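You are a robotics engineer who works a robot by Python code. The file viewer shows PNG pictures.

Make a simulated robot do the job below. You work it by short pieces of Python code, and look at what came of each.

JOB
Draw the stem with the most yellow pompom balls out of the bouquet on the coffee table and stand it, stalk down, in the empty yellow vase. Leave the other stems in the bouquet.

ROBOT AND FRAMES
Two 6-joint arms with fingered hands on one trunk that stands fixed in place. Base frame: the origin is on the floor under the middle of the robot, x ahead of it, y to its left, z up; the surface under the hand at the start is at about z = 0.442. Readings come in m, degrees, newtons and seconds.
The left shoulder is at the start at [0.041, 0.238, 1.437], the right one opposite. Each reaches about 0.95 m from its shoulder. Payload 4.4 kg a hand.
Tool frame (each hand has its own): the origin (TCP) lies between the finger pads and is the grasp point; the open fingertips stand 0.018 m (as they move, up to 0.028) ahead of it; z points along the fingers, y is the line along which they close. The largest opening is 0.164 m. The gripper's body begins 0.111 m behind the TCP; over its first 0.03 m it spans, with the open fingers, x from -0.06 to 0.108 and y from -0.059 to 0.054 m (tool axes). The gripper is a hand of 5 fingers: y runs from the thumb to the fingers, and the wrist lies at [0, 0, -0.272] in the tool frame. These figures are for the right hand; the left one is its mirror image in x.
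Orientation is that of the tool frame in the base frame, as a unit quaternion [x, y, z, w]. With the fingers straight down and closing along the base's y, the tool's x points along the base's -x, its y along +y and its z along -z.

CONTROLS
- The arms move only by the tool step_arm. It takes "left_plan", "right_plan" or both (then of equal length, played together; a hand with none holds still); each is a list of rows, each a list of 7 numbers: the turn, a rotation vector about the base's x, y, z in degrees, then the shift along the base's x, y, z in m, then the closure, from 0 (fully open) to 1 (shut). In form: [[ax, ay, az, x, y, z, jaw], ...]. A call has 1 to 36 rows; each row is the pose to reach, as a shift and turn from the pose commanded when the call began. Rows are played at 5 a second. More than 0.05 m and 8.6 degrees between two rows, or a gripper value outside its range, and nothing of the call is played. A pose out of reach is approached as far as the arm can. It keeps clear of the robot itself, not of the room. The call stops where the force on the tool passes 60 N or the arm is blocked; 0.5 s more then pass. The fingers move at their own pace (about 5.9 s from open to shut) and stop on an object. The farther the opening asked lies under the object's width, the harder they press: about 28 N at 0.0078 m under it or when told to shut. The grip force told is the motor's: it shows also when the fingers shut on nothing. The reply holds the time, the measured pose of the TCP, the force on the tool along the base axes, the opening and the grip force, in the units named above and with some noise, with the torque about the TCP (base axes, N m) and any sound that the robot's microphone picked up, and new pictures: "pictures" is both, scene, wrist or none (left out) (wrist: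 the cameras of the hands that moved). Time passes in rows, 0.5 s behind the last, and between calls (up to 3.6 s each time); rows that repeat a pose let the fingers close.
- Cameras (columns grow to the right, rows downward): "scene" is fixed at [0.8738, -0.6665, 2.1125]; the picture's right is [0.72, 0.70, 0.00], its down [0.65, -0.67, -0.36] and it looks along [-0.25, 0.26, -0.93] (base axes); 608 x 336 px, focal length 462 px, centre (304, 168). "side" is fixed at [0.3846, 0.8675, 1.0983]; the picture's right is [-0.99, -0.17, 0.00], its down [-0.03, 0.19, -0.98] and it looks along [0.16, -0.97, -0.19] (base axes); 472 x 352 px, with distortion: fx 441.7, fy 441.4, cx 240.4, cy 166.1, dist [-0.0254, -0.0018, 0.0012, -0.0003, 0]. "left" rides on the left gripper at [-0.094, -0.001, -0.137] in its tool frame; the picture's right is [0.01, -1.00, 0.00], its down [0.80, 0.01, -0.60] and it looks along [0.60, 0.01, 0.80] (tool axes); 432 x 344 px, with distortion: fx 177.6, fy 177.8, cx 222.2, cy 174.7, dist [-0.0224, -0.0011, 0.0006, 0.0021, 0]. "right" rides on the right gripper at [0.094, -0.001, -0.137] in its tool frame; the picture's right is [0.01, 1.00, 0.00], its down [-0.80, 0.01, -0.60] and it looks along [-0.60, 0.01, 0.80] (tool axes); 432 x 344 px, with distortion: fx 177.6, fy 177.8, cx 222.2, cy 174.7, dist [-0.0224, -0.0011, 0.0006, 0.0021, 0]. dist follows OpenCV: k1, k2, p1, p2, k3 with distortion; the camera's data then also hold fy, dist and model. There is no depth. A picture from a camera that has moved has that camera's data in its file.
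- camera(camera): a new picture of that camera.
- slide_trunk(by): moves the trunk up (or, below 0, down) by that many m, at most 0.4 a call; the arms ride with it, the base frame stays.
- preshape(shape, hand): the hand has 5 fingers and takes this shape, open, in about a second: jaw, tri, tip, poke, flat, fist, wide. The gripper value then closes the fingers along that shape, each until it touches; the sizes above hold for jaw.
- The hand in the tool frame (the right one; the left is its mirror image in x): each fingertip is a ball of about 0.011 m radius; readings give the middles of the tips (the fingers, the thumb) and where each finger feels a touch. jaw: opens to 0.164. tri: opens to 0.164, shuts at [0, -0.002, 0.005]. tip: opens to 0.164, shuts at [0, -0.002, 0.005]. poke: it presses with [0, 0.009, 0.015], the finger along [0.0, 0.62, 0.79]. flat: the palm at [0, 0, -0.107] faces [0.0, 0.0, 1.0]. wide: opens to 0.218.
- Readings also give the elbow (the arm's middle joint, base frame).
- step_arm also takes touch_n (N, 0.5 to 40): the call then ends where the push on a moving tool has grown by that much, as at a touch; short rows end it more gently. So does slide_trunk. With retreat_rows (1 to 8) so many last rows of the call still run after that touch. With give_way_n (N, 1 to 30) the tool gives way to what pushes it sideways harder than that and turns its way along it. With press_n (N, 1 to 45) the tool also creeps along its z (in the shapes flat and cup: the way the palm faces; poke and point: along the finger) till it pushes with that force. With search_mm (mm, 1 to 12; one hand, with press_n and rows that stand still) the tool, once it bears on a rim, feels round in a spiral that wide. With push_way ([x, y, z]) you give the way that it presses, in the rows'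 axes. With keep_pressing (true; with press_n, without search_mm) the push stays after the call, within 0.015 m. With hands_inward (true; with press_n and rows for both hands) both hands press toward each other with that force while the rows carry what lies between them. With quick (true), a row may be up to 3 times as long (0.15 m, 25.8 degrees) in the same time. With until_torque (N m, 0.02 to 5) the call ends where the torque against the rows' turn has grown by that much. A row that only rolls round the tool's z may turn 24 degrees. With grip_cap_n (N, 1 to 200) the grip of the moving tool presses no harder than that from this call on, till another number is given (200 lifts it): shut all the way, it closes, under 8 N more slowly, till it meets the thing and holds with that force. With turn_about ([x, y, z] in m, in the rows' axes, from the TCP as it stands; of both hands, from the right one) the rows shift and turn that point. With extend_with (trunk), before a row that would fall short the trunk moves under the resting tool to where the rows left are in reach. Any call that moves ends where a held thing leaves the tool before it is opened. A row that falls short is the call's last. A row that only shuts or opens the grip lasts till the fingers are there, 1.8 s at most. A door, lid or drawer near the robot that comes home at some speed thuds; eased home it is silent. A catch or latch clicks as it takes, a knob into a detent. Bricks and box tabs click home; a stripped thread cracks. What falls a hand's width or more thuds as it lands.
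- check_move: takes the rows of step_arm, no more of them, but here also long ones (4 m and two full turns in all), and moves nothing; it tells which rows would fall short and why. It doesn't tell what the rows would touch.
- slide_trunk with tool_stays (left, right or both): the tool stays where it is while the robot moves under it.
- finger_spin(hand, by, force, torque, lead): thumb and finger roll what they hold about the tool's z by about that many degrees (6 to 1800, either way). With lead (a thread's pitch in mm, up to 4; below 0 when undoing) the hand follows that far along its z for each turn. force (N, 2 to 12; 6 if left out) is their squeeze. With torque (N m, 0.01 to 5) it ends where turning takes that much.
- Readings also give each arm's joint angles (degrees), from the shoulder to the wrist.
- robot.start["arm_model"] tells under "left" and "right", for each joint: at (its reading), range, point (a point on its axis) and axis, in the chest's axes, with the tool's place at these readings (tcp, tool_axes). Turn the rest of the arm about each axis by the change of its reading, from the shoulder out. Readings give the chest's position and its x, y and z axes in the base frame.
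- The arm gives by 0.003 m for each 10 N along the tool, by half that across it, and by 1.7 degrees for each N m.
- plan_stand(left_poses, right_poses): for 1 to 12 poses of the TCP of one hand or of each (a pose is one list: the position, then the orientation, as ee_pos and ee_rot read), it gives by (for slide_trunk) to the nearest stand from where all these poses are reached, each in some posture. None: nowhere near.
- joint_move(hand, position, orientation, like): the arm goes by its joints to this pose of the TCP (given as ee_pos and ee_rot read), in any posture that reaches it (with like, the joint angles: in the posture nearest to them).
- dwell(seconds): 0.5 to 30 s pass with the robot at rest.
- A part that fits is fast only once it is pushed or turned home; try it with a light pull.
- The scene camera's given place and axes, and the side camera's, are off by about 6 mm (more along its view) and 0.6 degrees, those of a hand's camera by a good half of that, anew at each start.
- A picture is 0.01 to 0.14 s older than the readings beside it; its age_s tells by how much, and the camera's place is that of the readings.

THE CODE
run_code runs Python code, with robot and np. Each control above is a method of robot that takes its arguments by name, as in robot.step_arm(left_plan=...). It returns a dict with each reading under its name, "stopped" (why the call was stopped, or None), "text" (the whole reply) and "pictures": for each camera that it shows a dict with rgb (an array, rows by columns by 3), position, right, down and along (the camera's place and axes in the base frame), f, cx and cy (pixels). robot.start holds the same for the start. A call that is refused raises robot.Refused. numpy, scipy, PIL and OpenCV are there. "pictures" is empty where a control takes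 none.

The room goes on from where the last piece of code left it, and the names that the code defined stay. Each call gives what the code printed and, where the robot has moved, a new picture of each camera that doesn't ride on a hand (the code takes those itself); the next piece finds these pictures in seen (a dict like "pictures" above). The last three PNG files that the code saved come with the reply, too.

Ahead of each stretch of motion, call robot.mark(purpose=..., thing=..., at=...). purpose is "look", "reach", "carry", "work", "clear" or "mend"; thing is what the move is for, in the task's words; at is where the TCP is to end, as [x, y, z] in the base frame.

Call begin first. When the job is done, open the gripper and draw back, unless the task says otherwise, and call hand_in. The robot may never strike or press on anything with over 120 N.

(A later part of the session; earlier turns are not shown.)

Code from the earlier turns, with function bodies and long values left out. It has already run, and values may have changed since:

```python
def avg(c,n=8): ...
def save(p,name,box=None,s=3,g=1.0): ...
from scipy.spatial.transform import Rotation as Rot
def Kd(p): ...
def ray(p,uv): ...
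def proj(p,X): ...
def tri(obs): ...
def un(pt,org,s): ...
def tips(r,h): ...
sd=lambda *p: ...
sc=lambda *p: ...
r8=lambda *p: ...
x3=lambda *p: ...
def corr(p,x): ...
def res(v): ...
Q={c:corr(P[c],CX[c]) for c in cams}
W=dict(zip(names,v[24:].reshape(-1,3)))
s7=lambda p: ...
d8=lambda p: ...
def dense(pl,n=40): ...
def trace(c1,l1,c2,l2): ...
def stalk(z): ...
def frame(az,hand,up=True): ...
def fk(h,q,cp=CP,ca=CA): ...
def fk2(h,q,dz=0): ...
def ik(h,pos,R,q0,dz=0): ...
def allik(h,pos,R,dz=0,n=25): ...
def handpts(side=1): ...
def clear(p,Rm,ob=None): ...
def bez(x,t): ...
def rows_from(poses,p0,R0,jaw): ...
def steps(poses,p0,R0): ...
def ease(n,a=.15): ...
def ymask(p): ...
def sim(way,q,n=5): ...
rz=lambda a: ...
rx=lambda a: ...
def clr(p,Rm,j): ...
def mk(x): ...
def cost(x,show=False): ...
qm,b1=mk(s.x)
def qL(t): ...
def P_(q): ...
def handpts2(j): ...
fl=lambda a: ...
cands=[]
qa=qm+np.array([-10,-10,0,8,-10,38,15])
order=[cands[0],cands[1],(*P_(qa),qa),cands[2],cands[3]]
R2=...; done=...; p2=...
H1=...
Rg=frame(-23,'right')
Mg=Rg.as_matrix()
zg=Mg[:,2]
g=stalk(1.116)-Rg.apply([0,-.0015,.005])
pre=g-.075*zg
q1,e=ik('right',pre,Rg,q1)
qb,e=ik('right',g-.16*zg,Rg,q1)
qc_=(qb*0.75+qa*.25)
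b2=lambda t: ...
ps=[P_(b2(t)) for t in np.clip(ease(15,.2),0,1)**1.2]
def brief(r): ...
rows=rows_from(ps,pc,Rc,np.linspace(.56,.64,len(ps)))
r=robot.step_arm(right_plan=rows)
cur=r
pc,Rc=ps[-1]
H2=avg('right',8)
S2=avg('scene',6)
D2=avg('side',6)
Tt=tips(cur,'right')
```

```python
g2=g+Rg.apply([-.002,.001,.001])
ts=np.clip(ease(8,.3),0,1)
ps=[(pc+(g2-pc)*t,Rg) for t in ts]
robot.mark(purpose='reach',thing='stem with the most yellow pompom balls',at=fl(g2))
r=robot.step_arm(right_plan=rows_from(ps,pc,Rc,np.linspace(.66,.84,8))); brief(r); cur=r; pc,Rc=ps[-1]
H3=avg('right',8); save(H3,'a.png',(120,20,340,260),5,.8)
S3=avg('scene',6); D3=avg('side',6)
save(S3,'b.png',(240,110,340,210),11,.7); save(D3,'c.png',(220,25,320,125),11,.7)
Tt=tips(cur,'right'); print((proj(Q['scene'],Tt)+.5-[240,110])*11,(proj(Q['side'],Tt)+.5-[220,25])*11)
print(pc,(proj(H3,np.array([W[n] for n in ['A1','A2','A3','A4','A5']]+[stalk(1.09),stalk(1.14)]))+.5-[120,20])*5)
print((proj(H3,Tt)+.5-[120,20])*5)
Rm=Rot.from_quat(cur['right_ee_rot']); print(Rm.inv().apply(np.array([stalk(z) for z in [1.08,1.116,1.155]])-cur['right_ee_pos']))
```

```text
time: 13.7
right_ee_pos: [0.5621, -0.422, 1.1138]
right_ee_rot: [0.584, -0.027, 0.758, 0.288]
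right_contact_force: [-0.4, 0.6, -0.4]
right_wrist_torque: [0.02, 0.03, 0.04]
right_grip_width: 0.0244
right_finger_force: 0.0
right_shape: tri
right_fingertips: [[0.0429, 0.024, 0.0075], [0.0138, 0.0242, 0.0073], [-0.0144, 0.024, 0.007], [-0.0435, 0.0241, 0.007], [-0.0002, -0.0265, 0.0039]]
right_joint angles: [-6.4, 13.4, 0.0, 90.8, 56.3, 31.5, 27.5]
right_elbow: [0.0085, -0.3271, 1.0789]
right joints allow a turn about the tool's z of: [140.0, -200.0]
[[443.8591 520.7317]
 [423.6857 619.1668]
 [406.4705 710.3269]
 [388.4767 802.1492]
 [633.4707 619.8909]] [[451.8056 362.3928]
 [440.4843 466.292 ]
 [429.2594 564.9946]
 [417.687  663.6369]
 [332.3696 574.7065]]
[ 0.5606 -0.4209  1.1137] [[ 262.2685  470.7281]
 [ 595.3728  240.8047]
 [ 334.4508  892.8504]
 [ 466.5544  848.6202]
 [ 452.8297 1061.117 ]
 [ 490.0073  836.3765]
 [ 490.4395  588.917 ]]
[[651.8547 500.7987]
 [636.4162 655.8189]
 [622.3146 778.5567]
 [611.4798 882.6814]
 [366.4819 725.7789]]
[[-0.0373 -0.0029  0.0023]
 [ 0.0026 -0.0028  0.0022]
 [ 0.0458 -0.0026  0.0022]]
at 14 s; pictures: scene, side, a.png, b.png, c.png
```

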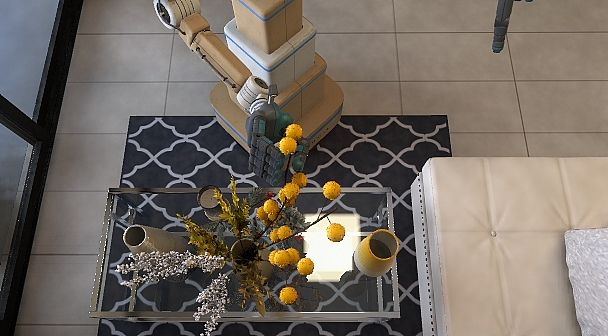

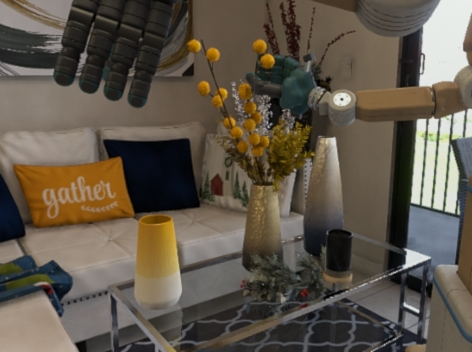

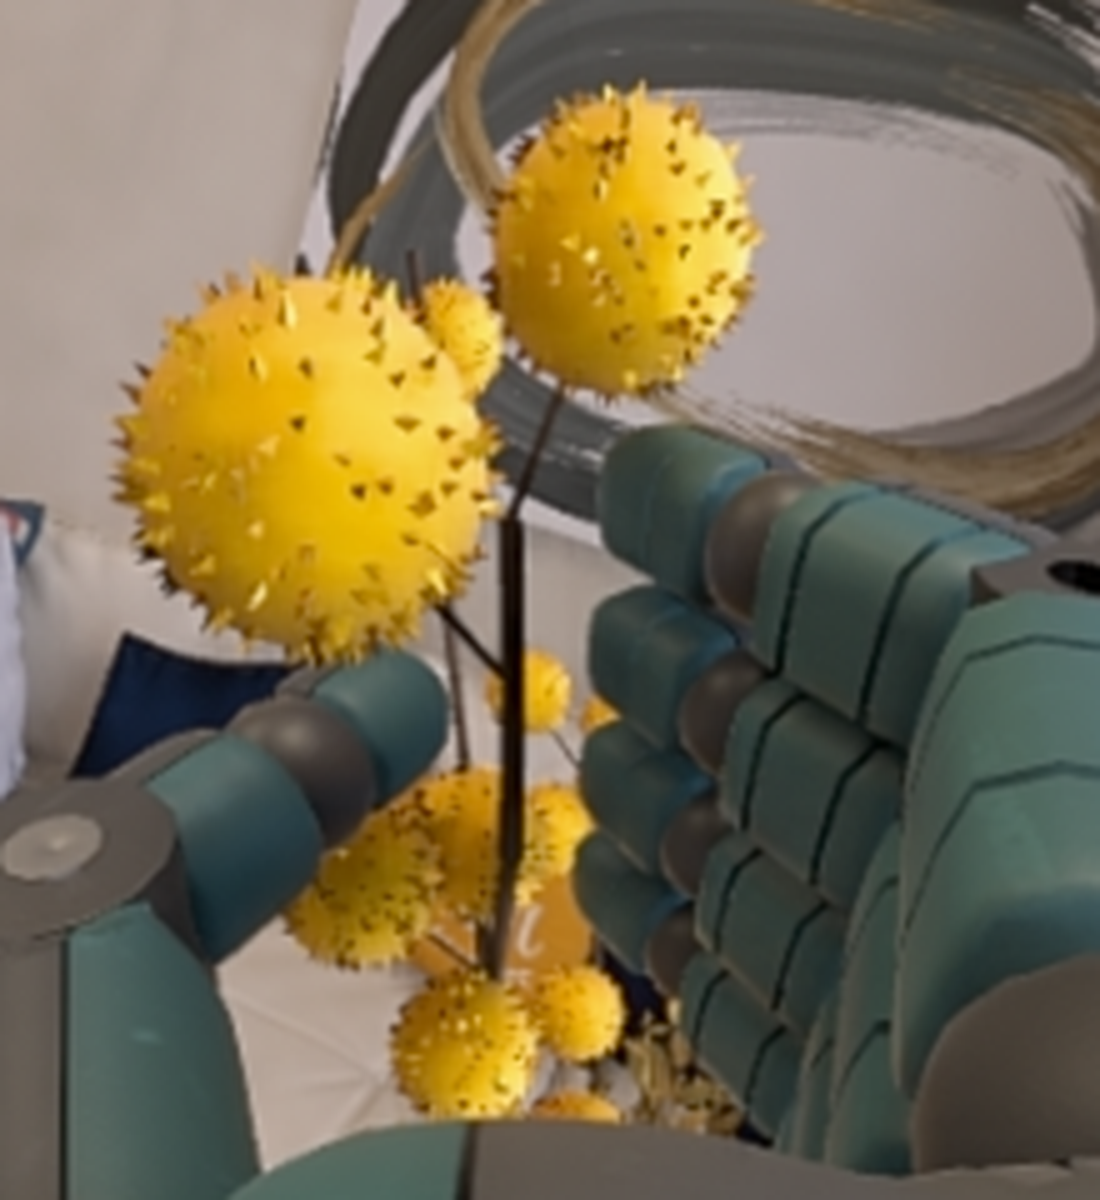

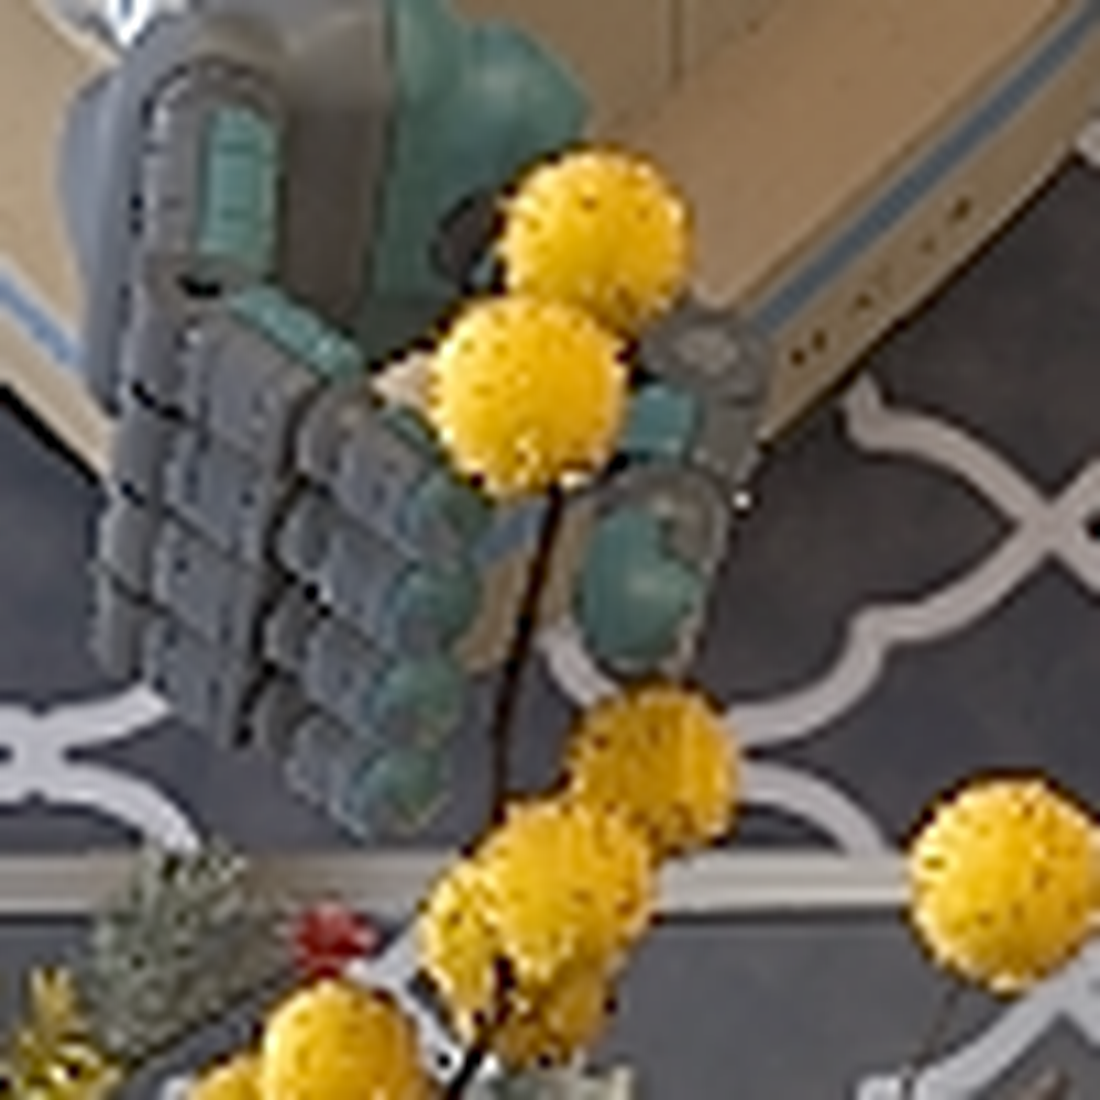

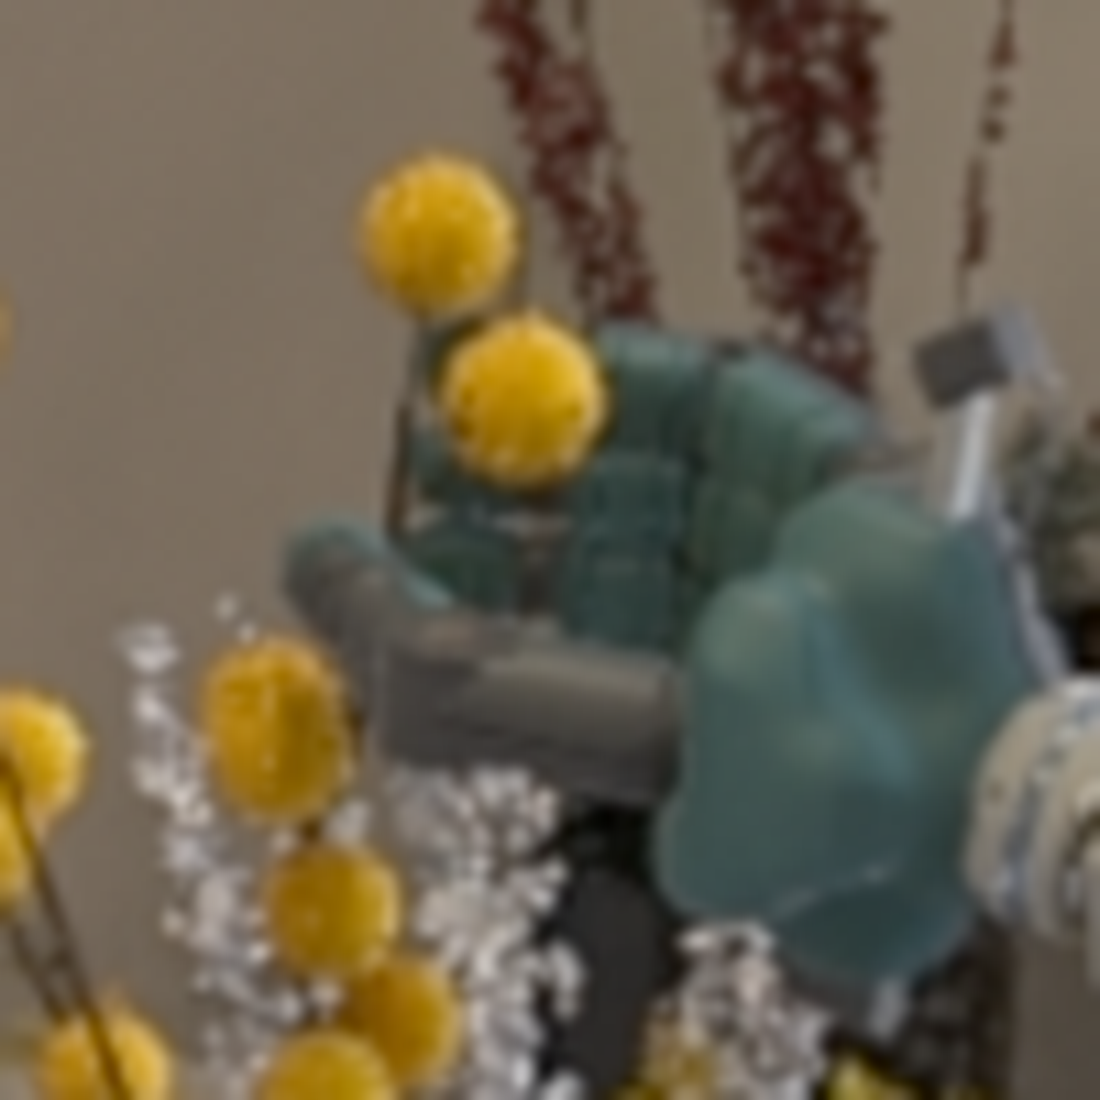

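```python
robot.mark(purpose='reach',thing='stem with the most yellow pompom balls',at=fl(g2))
r=robot.step_arm(right_plan=[[0,0,0,0,0,0,1.0]]*2); brief(r); cur=r
H4=avg('right',8); save(H4,'a.png',(120,20,340,260),5,.8)
S4=avg('scene',6); D4=avg('side',6)
save(S4,'b.png',(220,115,360,315),6,.7); save(D4,'c.png',(185,25,315,200),7,.7)
```

```text
time: 15.4
right_ee_pos: [0.562, -0.4219, 1.114]
right_ee_rot: [0.584, -0.027, 0.759, 0.286]
right_contact_force: [0.1, 0.0, 0.3]
right_mean force: [-0.04, -0.34, 0.18]
right_wrist_torque: [0.15, -0.07, 0.05]
right_grip_width: 0.0012
right_finger_force: 28.0
right_shape: tri
right_fingertips: [[0.0431, 0.0105, 0.0063], [0.0144, 0.0101, 0.0052], [-0.0141, 0.0105, 0.0062], [-0.043, 0.0102, 0.006], [0.0, -0.0134, 0.002]]
right_touch: [[0.0454, 0.0021, 0.007], [0.0133, -0.0001, 0.0062], [-0.0155, 0.0015, 0.0058], [-0.0416, 0.0013, 0.0067], [0.0001, -0.0029, 0.0054]]
right_joint angles: [-6.4, 13.3, 0.0, 90.9, 56.3, 31.5, 27.7]
right_elbow: [0.0085, -0.3271, 1.0789]
right joints allow a turn about the tool's z of: [140.0, -200.0]
at 15 s; pictures: scene, side, a.png, b.png, c.png
```

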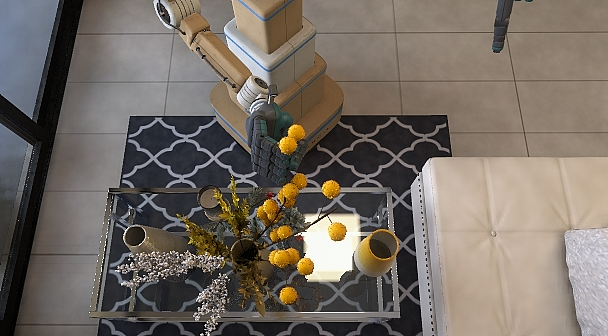

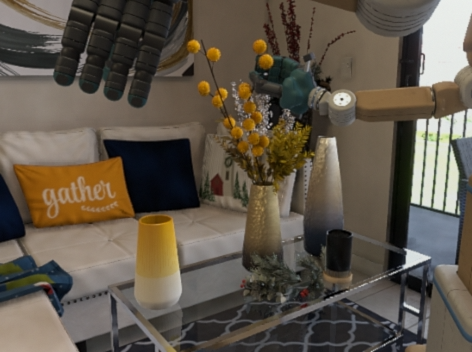

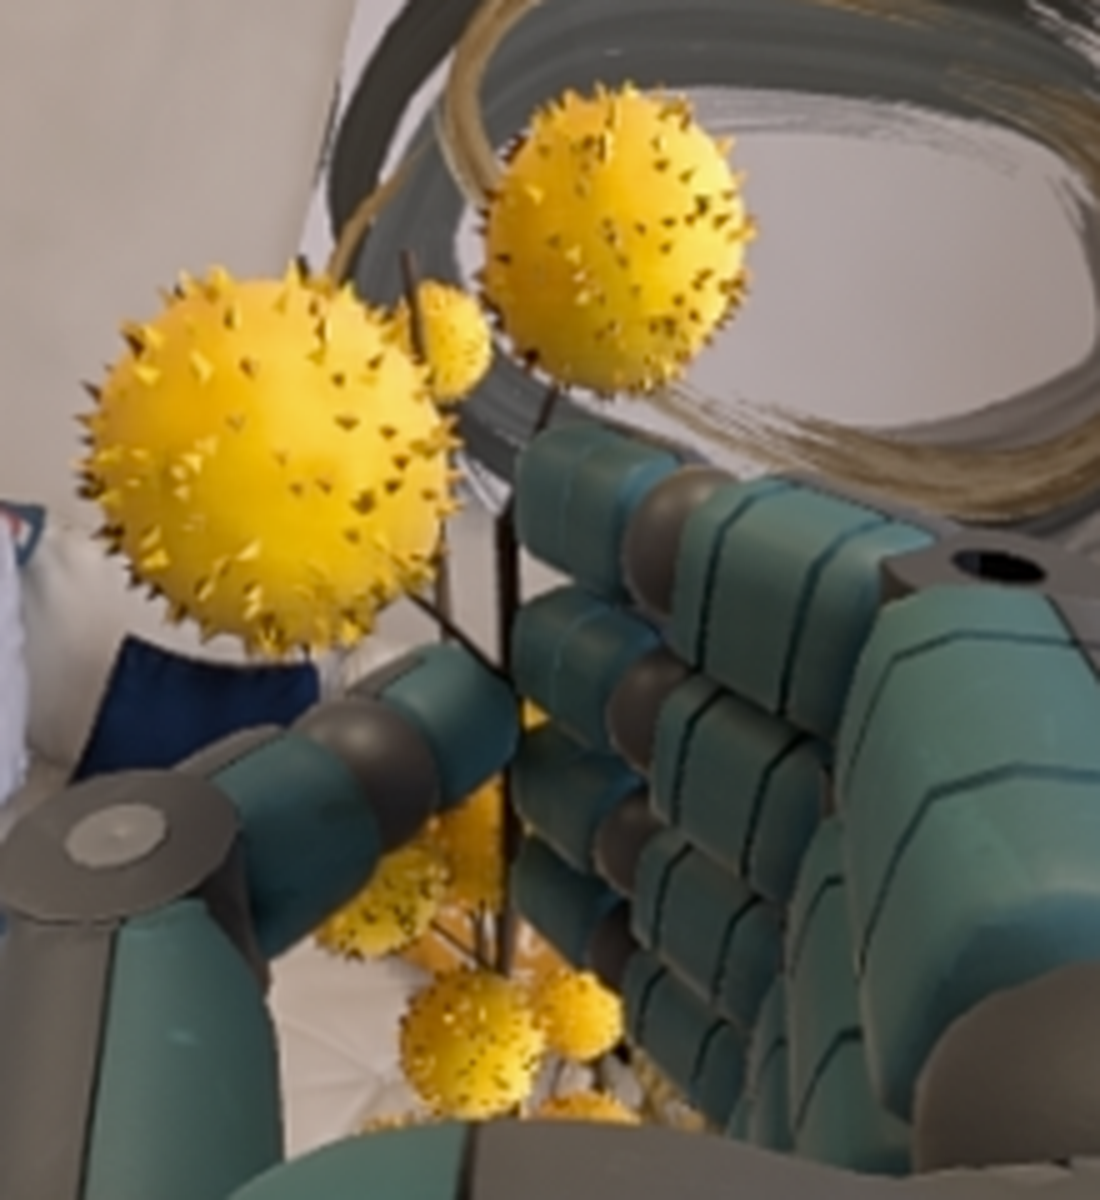

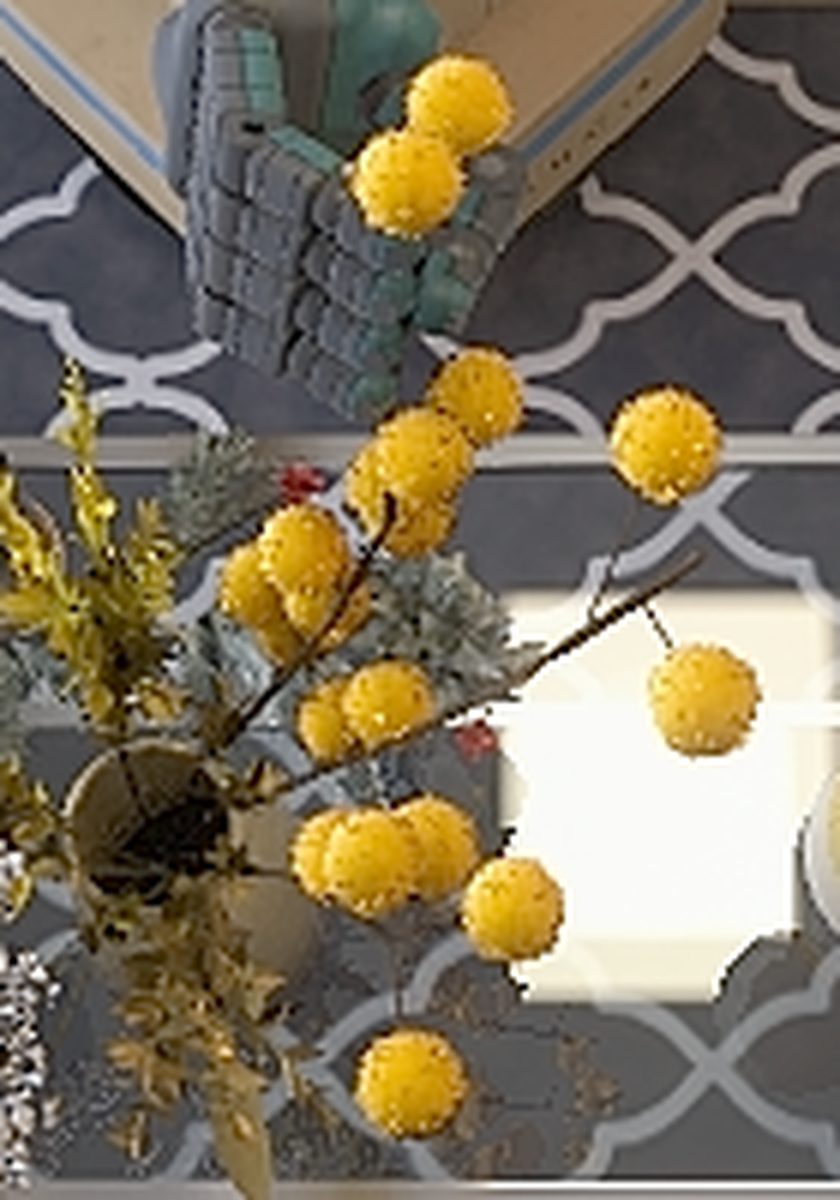

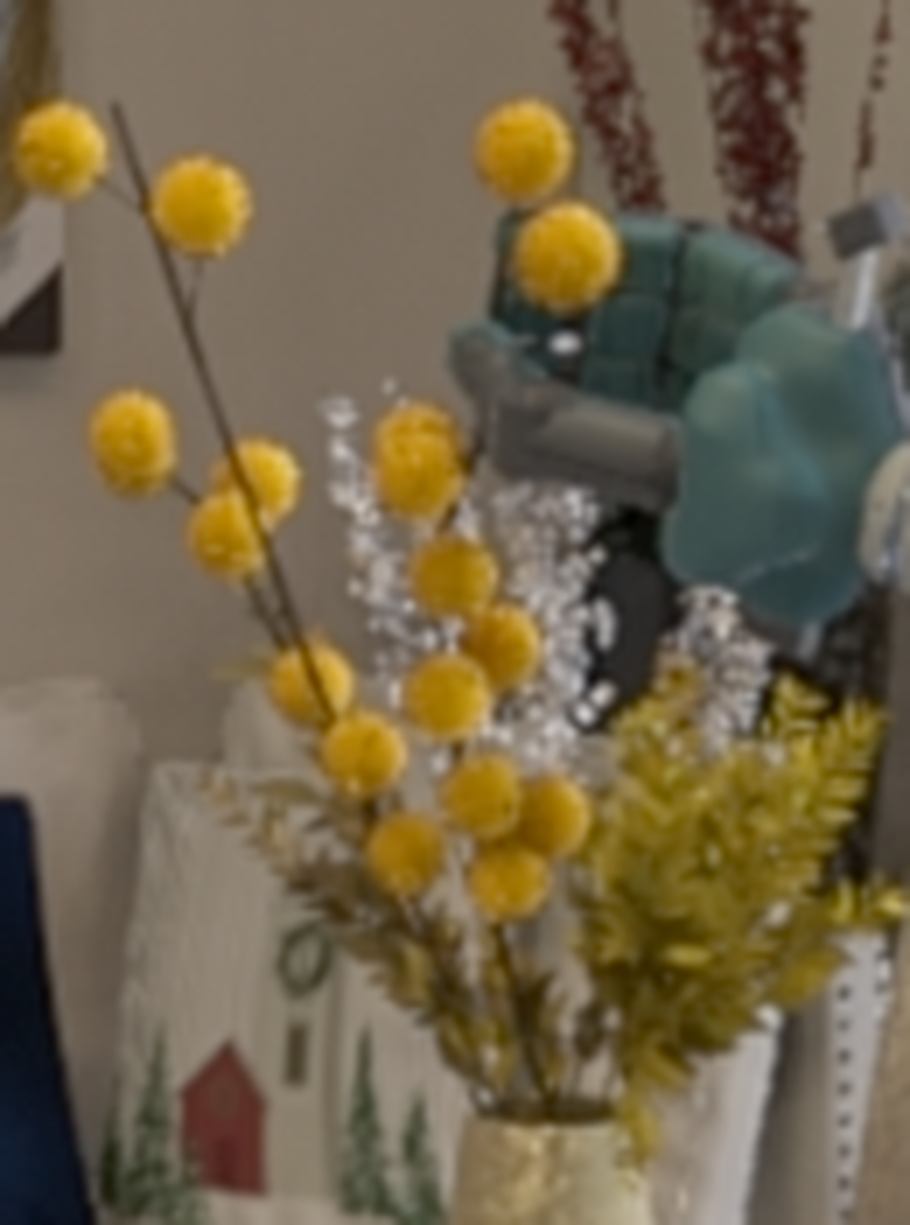

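```python
G0p,G0R=np.array(cur['right_ee_pos']),Rot.from_quat(cur['right_ee_rot']); g2c=pc.copy()
d=np.array([.10,.31,1.])
robot.mark(purpose='carry',thing='stem with the most yellow pompom balls',at=fl(pc+d*.34))
ts=np.clip(ease(11,.25),0,1); ps=[(pc+d*.16*t,Rg) for t in ts]
r=robot.step_arm(right_plan=rows_from(ps,pc,Rc,1.0)); brief(r); cur=r; pc,Rc=ps[-1]
H5=avg('right',4); save(H5,'a.png',(120,20,340,260),3,.8)
S5=avg('scene',6); D5=avg('side',8)
save(S5,'b.png',(200,115,360,315),6,.7); save(D5,'c.png',(185,25,315,200),7,.7)
```

```text
time: 18.1
right_ee_pos: [0.5756, -0.3706, 1.2724]
right_ee_rot: [0.583, -0.027, 0.759, 0.287]
right_contact_force: [-0.6, 0.7, -0.8]
right_wrist_torque: [0.16, 0.12, -0.05]
right_grip_width: 0.0012
right_finger_force: 27.9
right_shape: tri
right_fingertips: [[0.0431, 0.0105, 0.0063], [0.0144, 0.0101, 0.0052], [-0.0141, 0.0105, 0.0062], [-0.043, 0.0102, 0.006], [0.0, -0.0134, 0.002]]
right_touch: [[0.0453, 0.0025, 0.0078], [0.0141, 0.0, 0.0063], [-0.0135, 0.0011, 0.0054], [-0.042, 0.0024, 0.0062], [-0.0001, -0.0029, 0.0045]]
right_joint angles: [-2.3, 11.5, 0.0, 116.1, 109.2, 27.0, -33.8]
right_elbow: [0.0327, -0.3135, 1.0759]
right joints allow a turn about the tool's z of: [210.0, -130.0]
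at 18 s; pictures: scene, side, a.png, b.png, c.png
```

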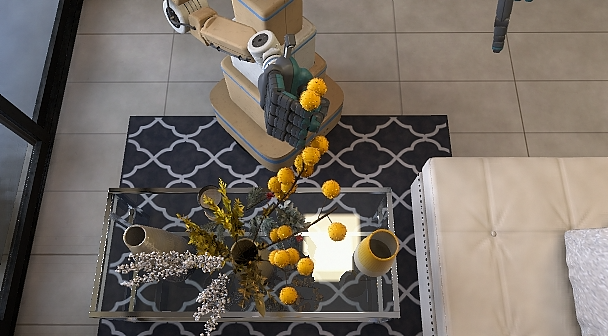

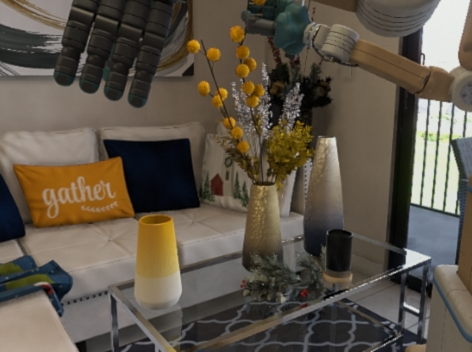

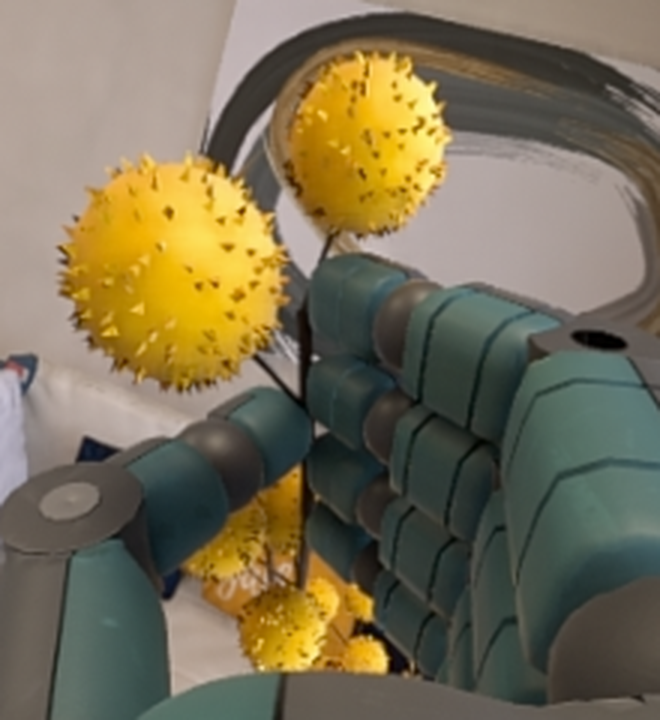

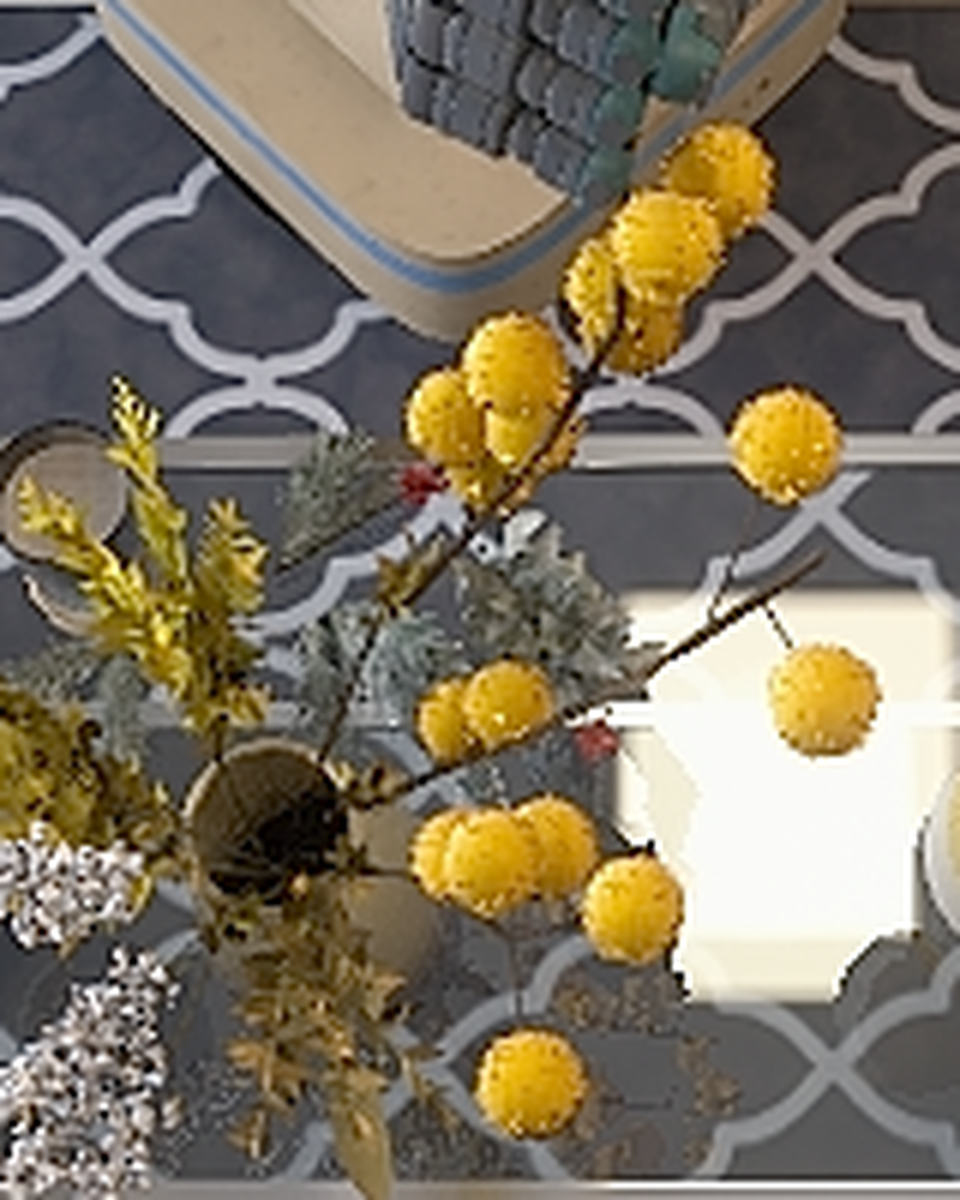

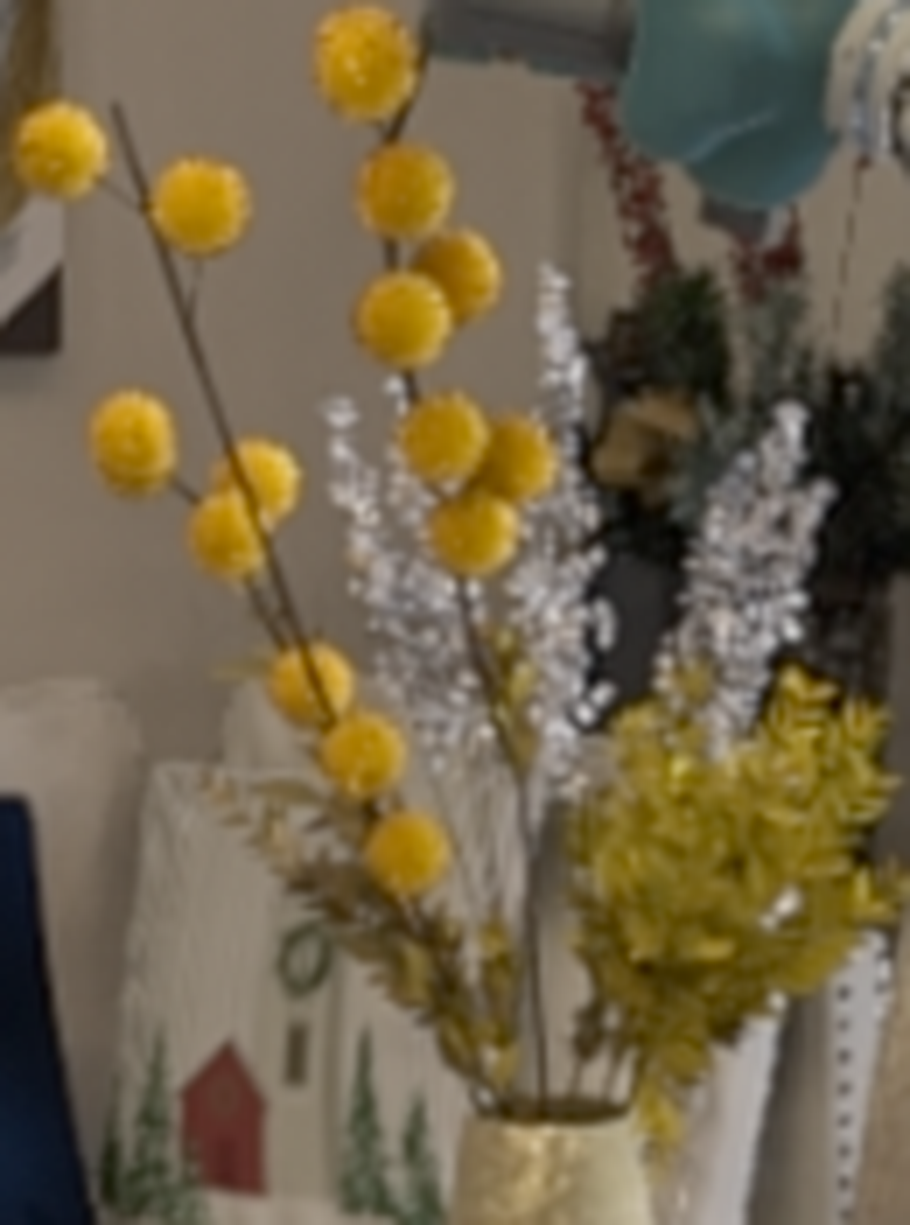

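```python
d7=lambda p: un(p,(185,25),7); s6=lambda p: un(p,(200,115),6)
L=trace(Q['side'],[d7(p) for p in [(520,770),(528,880),(535,980),(542,1080)]],Q['scene'],[s6(p) for p in [(420,580),(390,607),(355,690),(322,765),(305,805)]])
print((L[0]-L[-1])/(L[0]-L[-1])[2], W['bv'])
save(S5,'b.png',(222,205,282,275),16,.6); save(D5,'c.png',(235,110,295,195),14,.7)
```

```text
[ 0.5649 -0.5165  0.9282] 0.0005
[ 0.5622 -0.533   0.8755] 0.0001
[ 0.5606 -0.5525  0.825 ] 0.0
[ 0.5591 -0.5739  0.7722] 0.0
[0.0374 0.3682 1.    ] [ 0.5572 -0.6117  0.7474]
at 18 s; pictures: b.png, c.png
```

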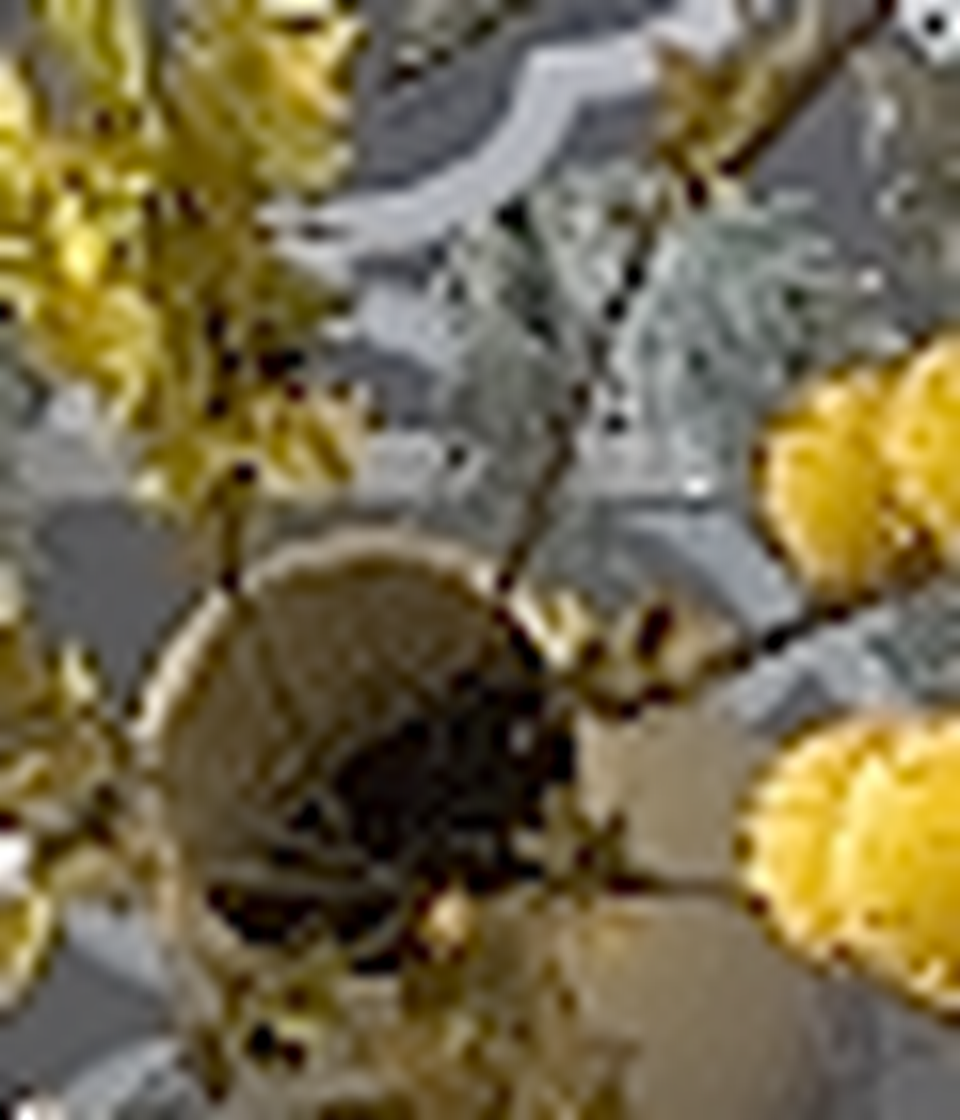

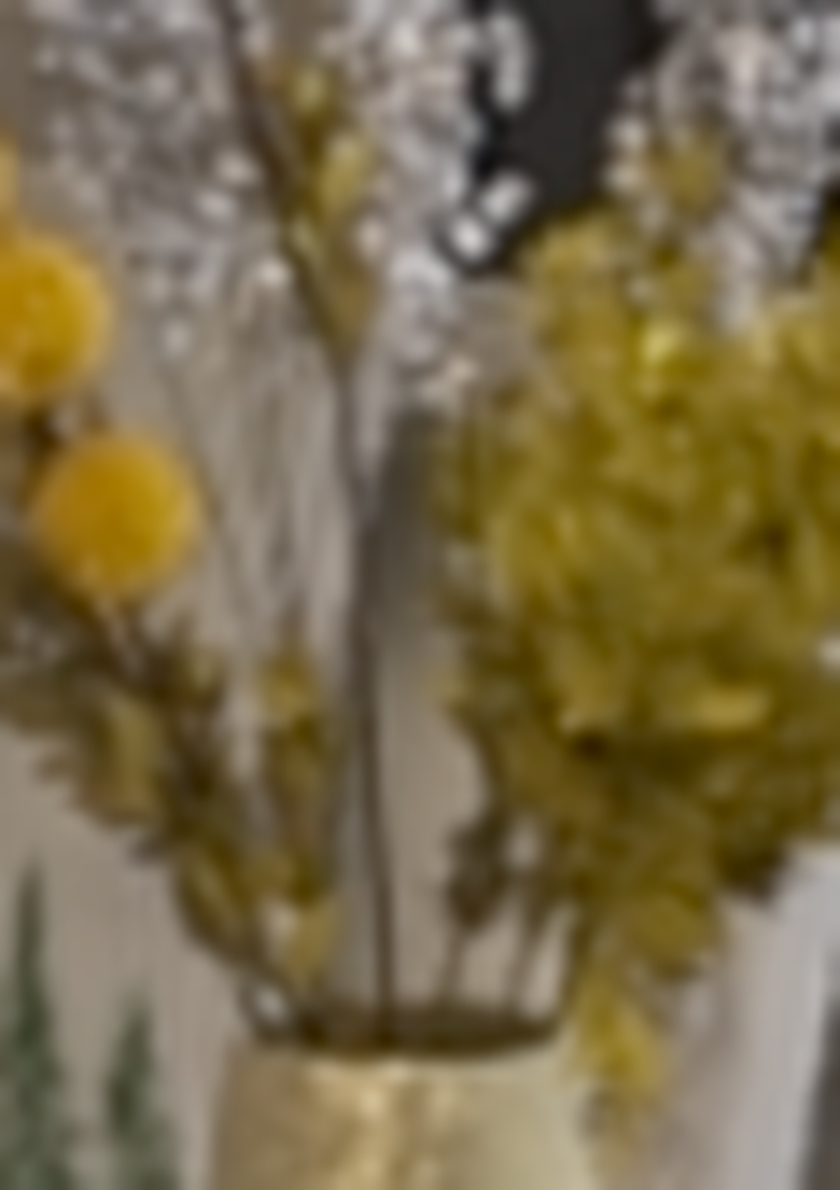

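```python
d=np.array([.01,.365,1.])*.18
ts=np.clip(ease(13,.25),0,1); ps=[(pc+d*t,Rg) for t in ts]
rows=rows_from(ps,pc,Rc,1.0); print(robot.check_move(right_plan=rows)['text']); print(ik('right',pc+d,Rg,cur['right_joint angles']))
robot.mark(purpose='carry',thing='stem with the most yellow pompom balls',at=fl(pc+d))
r=robot.step_arm(right_plan=rows); brief(r); cur=r; pc,Rc=ps[-1]
H6=avg('right',4); save(H6,'a.png',(120,20,340,260),3,.8)
S6=avg('scene',8); D6=avg('side',10)
save(S6,'b.png',(200,95,360,295),6,.7); save(D6,'c.png',(185,25,315,200),7,.7)
```

```text
every row is in reach
right fingertips at the last pose, as now bent (base frame): [[0.572, -0.299, 1.497], [0.577, -0.311, 1.471], [0.581, -0.322, 1.446], [0.586, -0.333, 1.42], [0.586, -0.295, 1.45]]
(array([ 17.3186,   5.2133,   0.    , 132.7343, 142.6354,  48.926 , -83.3068]), np.float64(2.0460262834144272e-09))
time: 21.8
right_ee_pos: [0.5797, -0.3046, 1.4539]
right_ee_rot: [0.587, -0.026, 0.758, 0.283]
right_contact_force: [0.3, 0.3, -0.7]
right_wrist_torque: [0.05, 0.01, -0.03]
right_grip_width: 0.0014
right_finger_force: 19.8
right_shape: tri
right_fingertips: [[0.0431, 0.0105, 0.0063], [0.0144, 0.0101, 0.0052], [-0.0141, 0.0105, 0.0062], [-0.043, 0.0102, 0.006], [-0.0005, -0.013, 0.0027]]
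right_touch: [[0.0461, 0.0014, 0.0075], [0.013, -0.0001, 0.0058], [-0.0151, 0.0012, 0.0056], [-0.0417, 0.0005, 0.0059], [0.0004, -0.0028, 0.005]]
right_joint angles: [17.5, 7.2, 0.0, 132.8, 143.2, 50.3, -81.7]
right_elbow: [0.1644, -0.2822, 1.0986]
right joints allow a turn about the tool's z of: [260.0, -80.0]
at 22 s; pictures: scene, side, a.png, b.png, c.png
```

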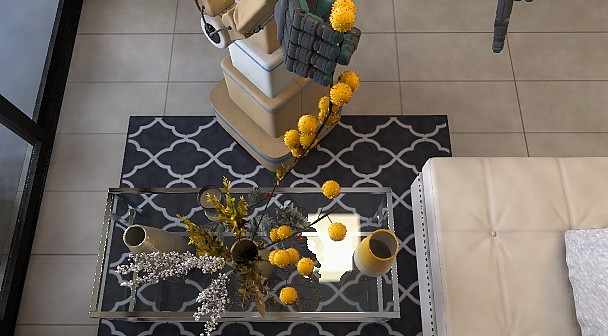

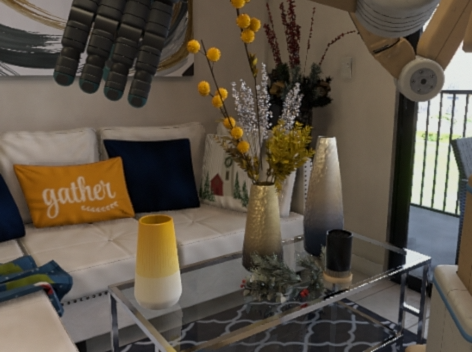

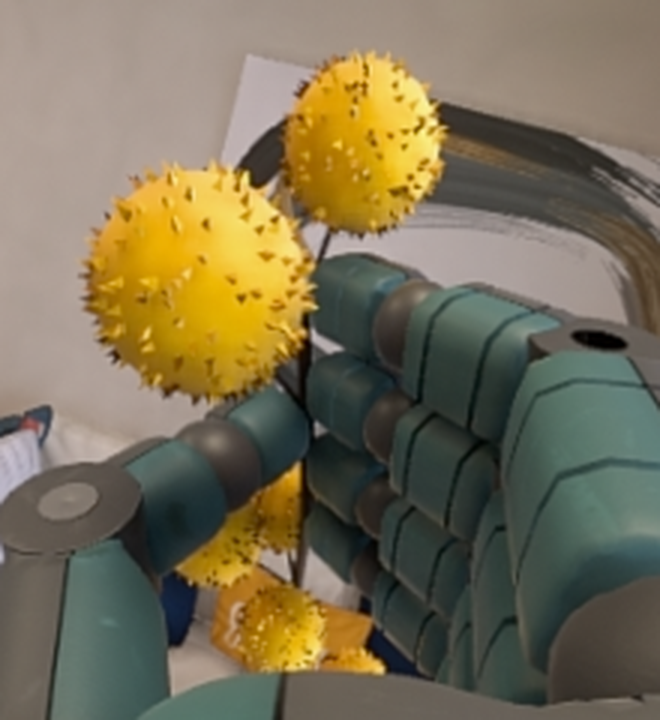

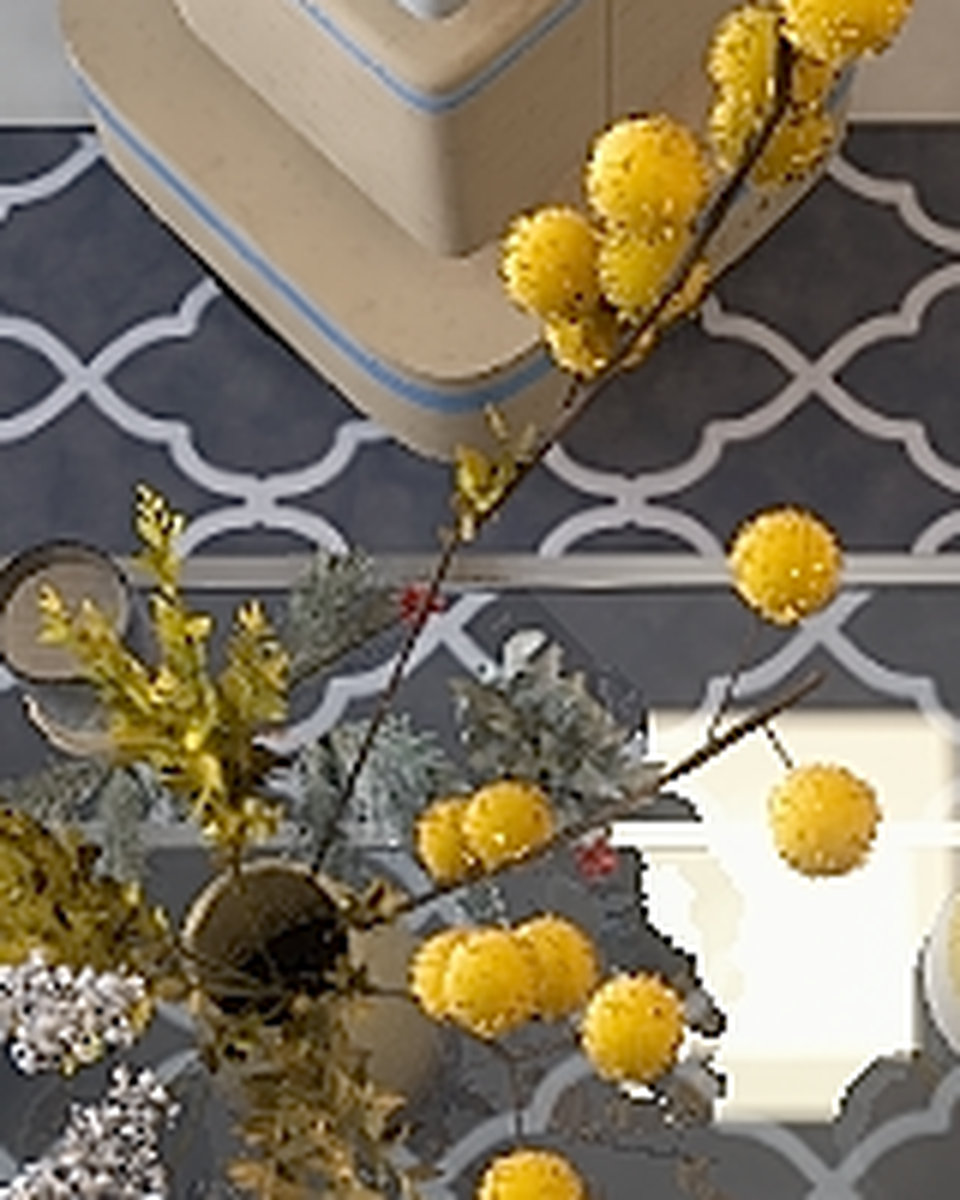

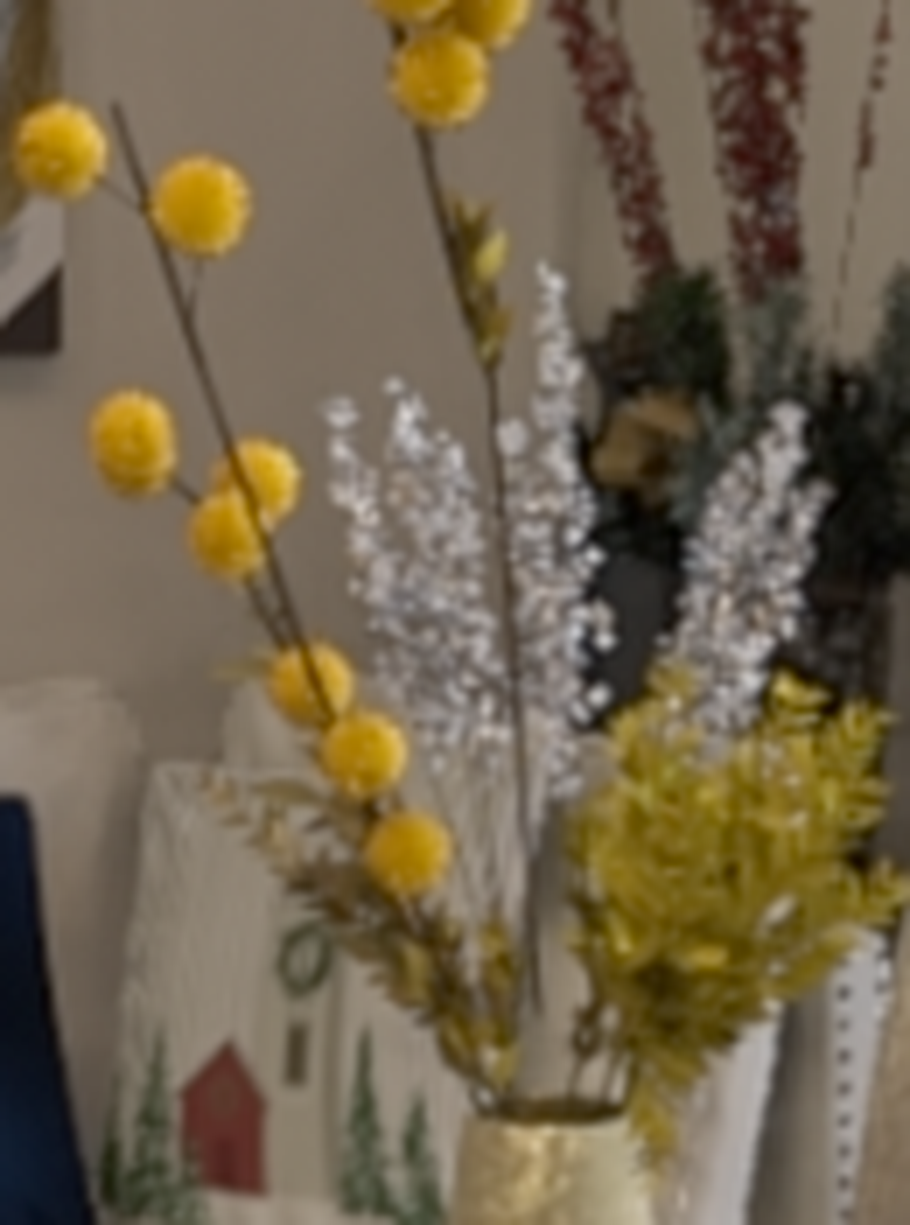

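```python
s6=lambda p: un(p,(200,95),6)
L=trace(Q['side'],[d7(p) for p in [(492,400),(500,520),(517,720),(526,860),(537,1015)]],Q['scene'],[s6(p) for p in [(480,510),(452,545),(415,630),(380,715),(345,800),(315,872),(300,908)]])
cl=L.mean(0); w=np.linalg.svd(L-cl)[2][0]; w*=np.sign(w[2]); print(w/w[2])
foot=cl+w*((L[-1]-cl)@w-.003); print('foot',foot,'F',pc-foot)
def onz(p,uv,z):
    o,v=ray(p,uv); return o+v*(z-o[2])/v[2]
yv=W['yv']
for a,b in [((1153,778),(1277,778)),((1163,778),(1268,778))]: print('rim dia',np.linalg.norm(onz(Q['scene'],sc(*a),yv[2])-onz(Q['scene'],sc(*b),yv[2])))
def onplane(p,uv,X):
    o,v=ray(p,uv); n=X-o; n[2]=0; return o+v*((X-o)@n)/(v@n)
for a,b in [((156,880),(292,880)),((140,1100),(322,1090)),((136,1175),(329,1160)),((160,1215),(308,1208))]:
    A_,B_=onplane(Q['side'],sd(*a),yv),onplane(Q['side'],sd(*b),yv); print(np.linalg.norm((A_-B_)[:2]),(A_+B_)/2)
B3=tri([(Q['scene'],s6((785,563))),(Q['side'],d7((201,205)))]);B4=tri([(Q['scene'],s6((822,820))),(Q['side'],d7((62,149)))]);print(B3,B4)
save(S6,'a.png',(345,220,410,285),14,.7)
```

```text
[ 0.5733 -0.4734  1.0932] 0.0
[ 0.5723 -0.496   1.0412] 0.0
[ 0.5673 -0.5258  0.95  ] 0.0
[ 0.5657 -0.5528  0.8818] 0.0
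[ 0.5631 -0.5834  0.802 ] 0.0
[0.0365 0.3722 1.    ]
foot [ 0.5627 -0.5838  0.7989] F [0.0157 0.2782 0.6547]
rim dia 0.09557844564898357
rim dia 0.08093308530666068
0.09620953925606716 [ 0.8315 -0.2942  0.7014]
0.13231208512395168 [ 0.8313 -0.2943  0.5356]
0.14164958678061843 [ 0.8318 -0.2941  0.4778]
0.10910185230732171 [ 0.8321 -0.294   0.4421]
(array([ 0.6845, -0.4043,  1.1714]), [np.float64(0.00032968290098099004), np.float64(0.00032968290098087235)]) (array([ 0.7615, -0.4692,  1.1991]), [np.float64(0.00017903172938236935), np.float64(0.00017903172938271572)])
at 22 s; pictures: a.png
```

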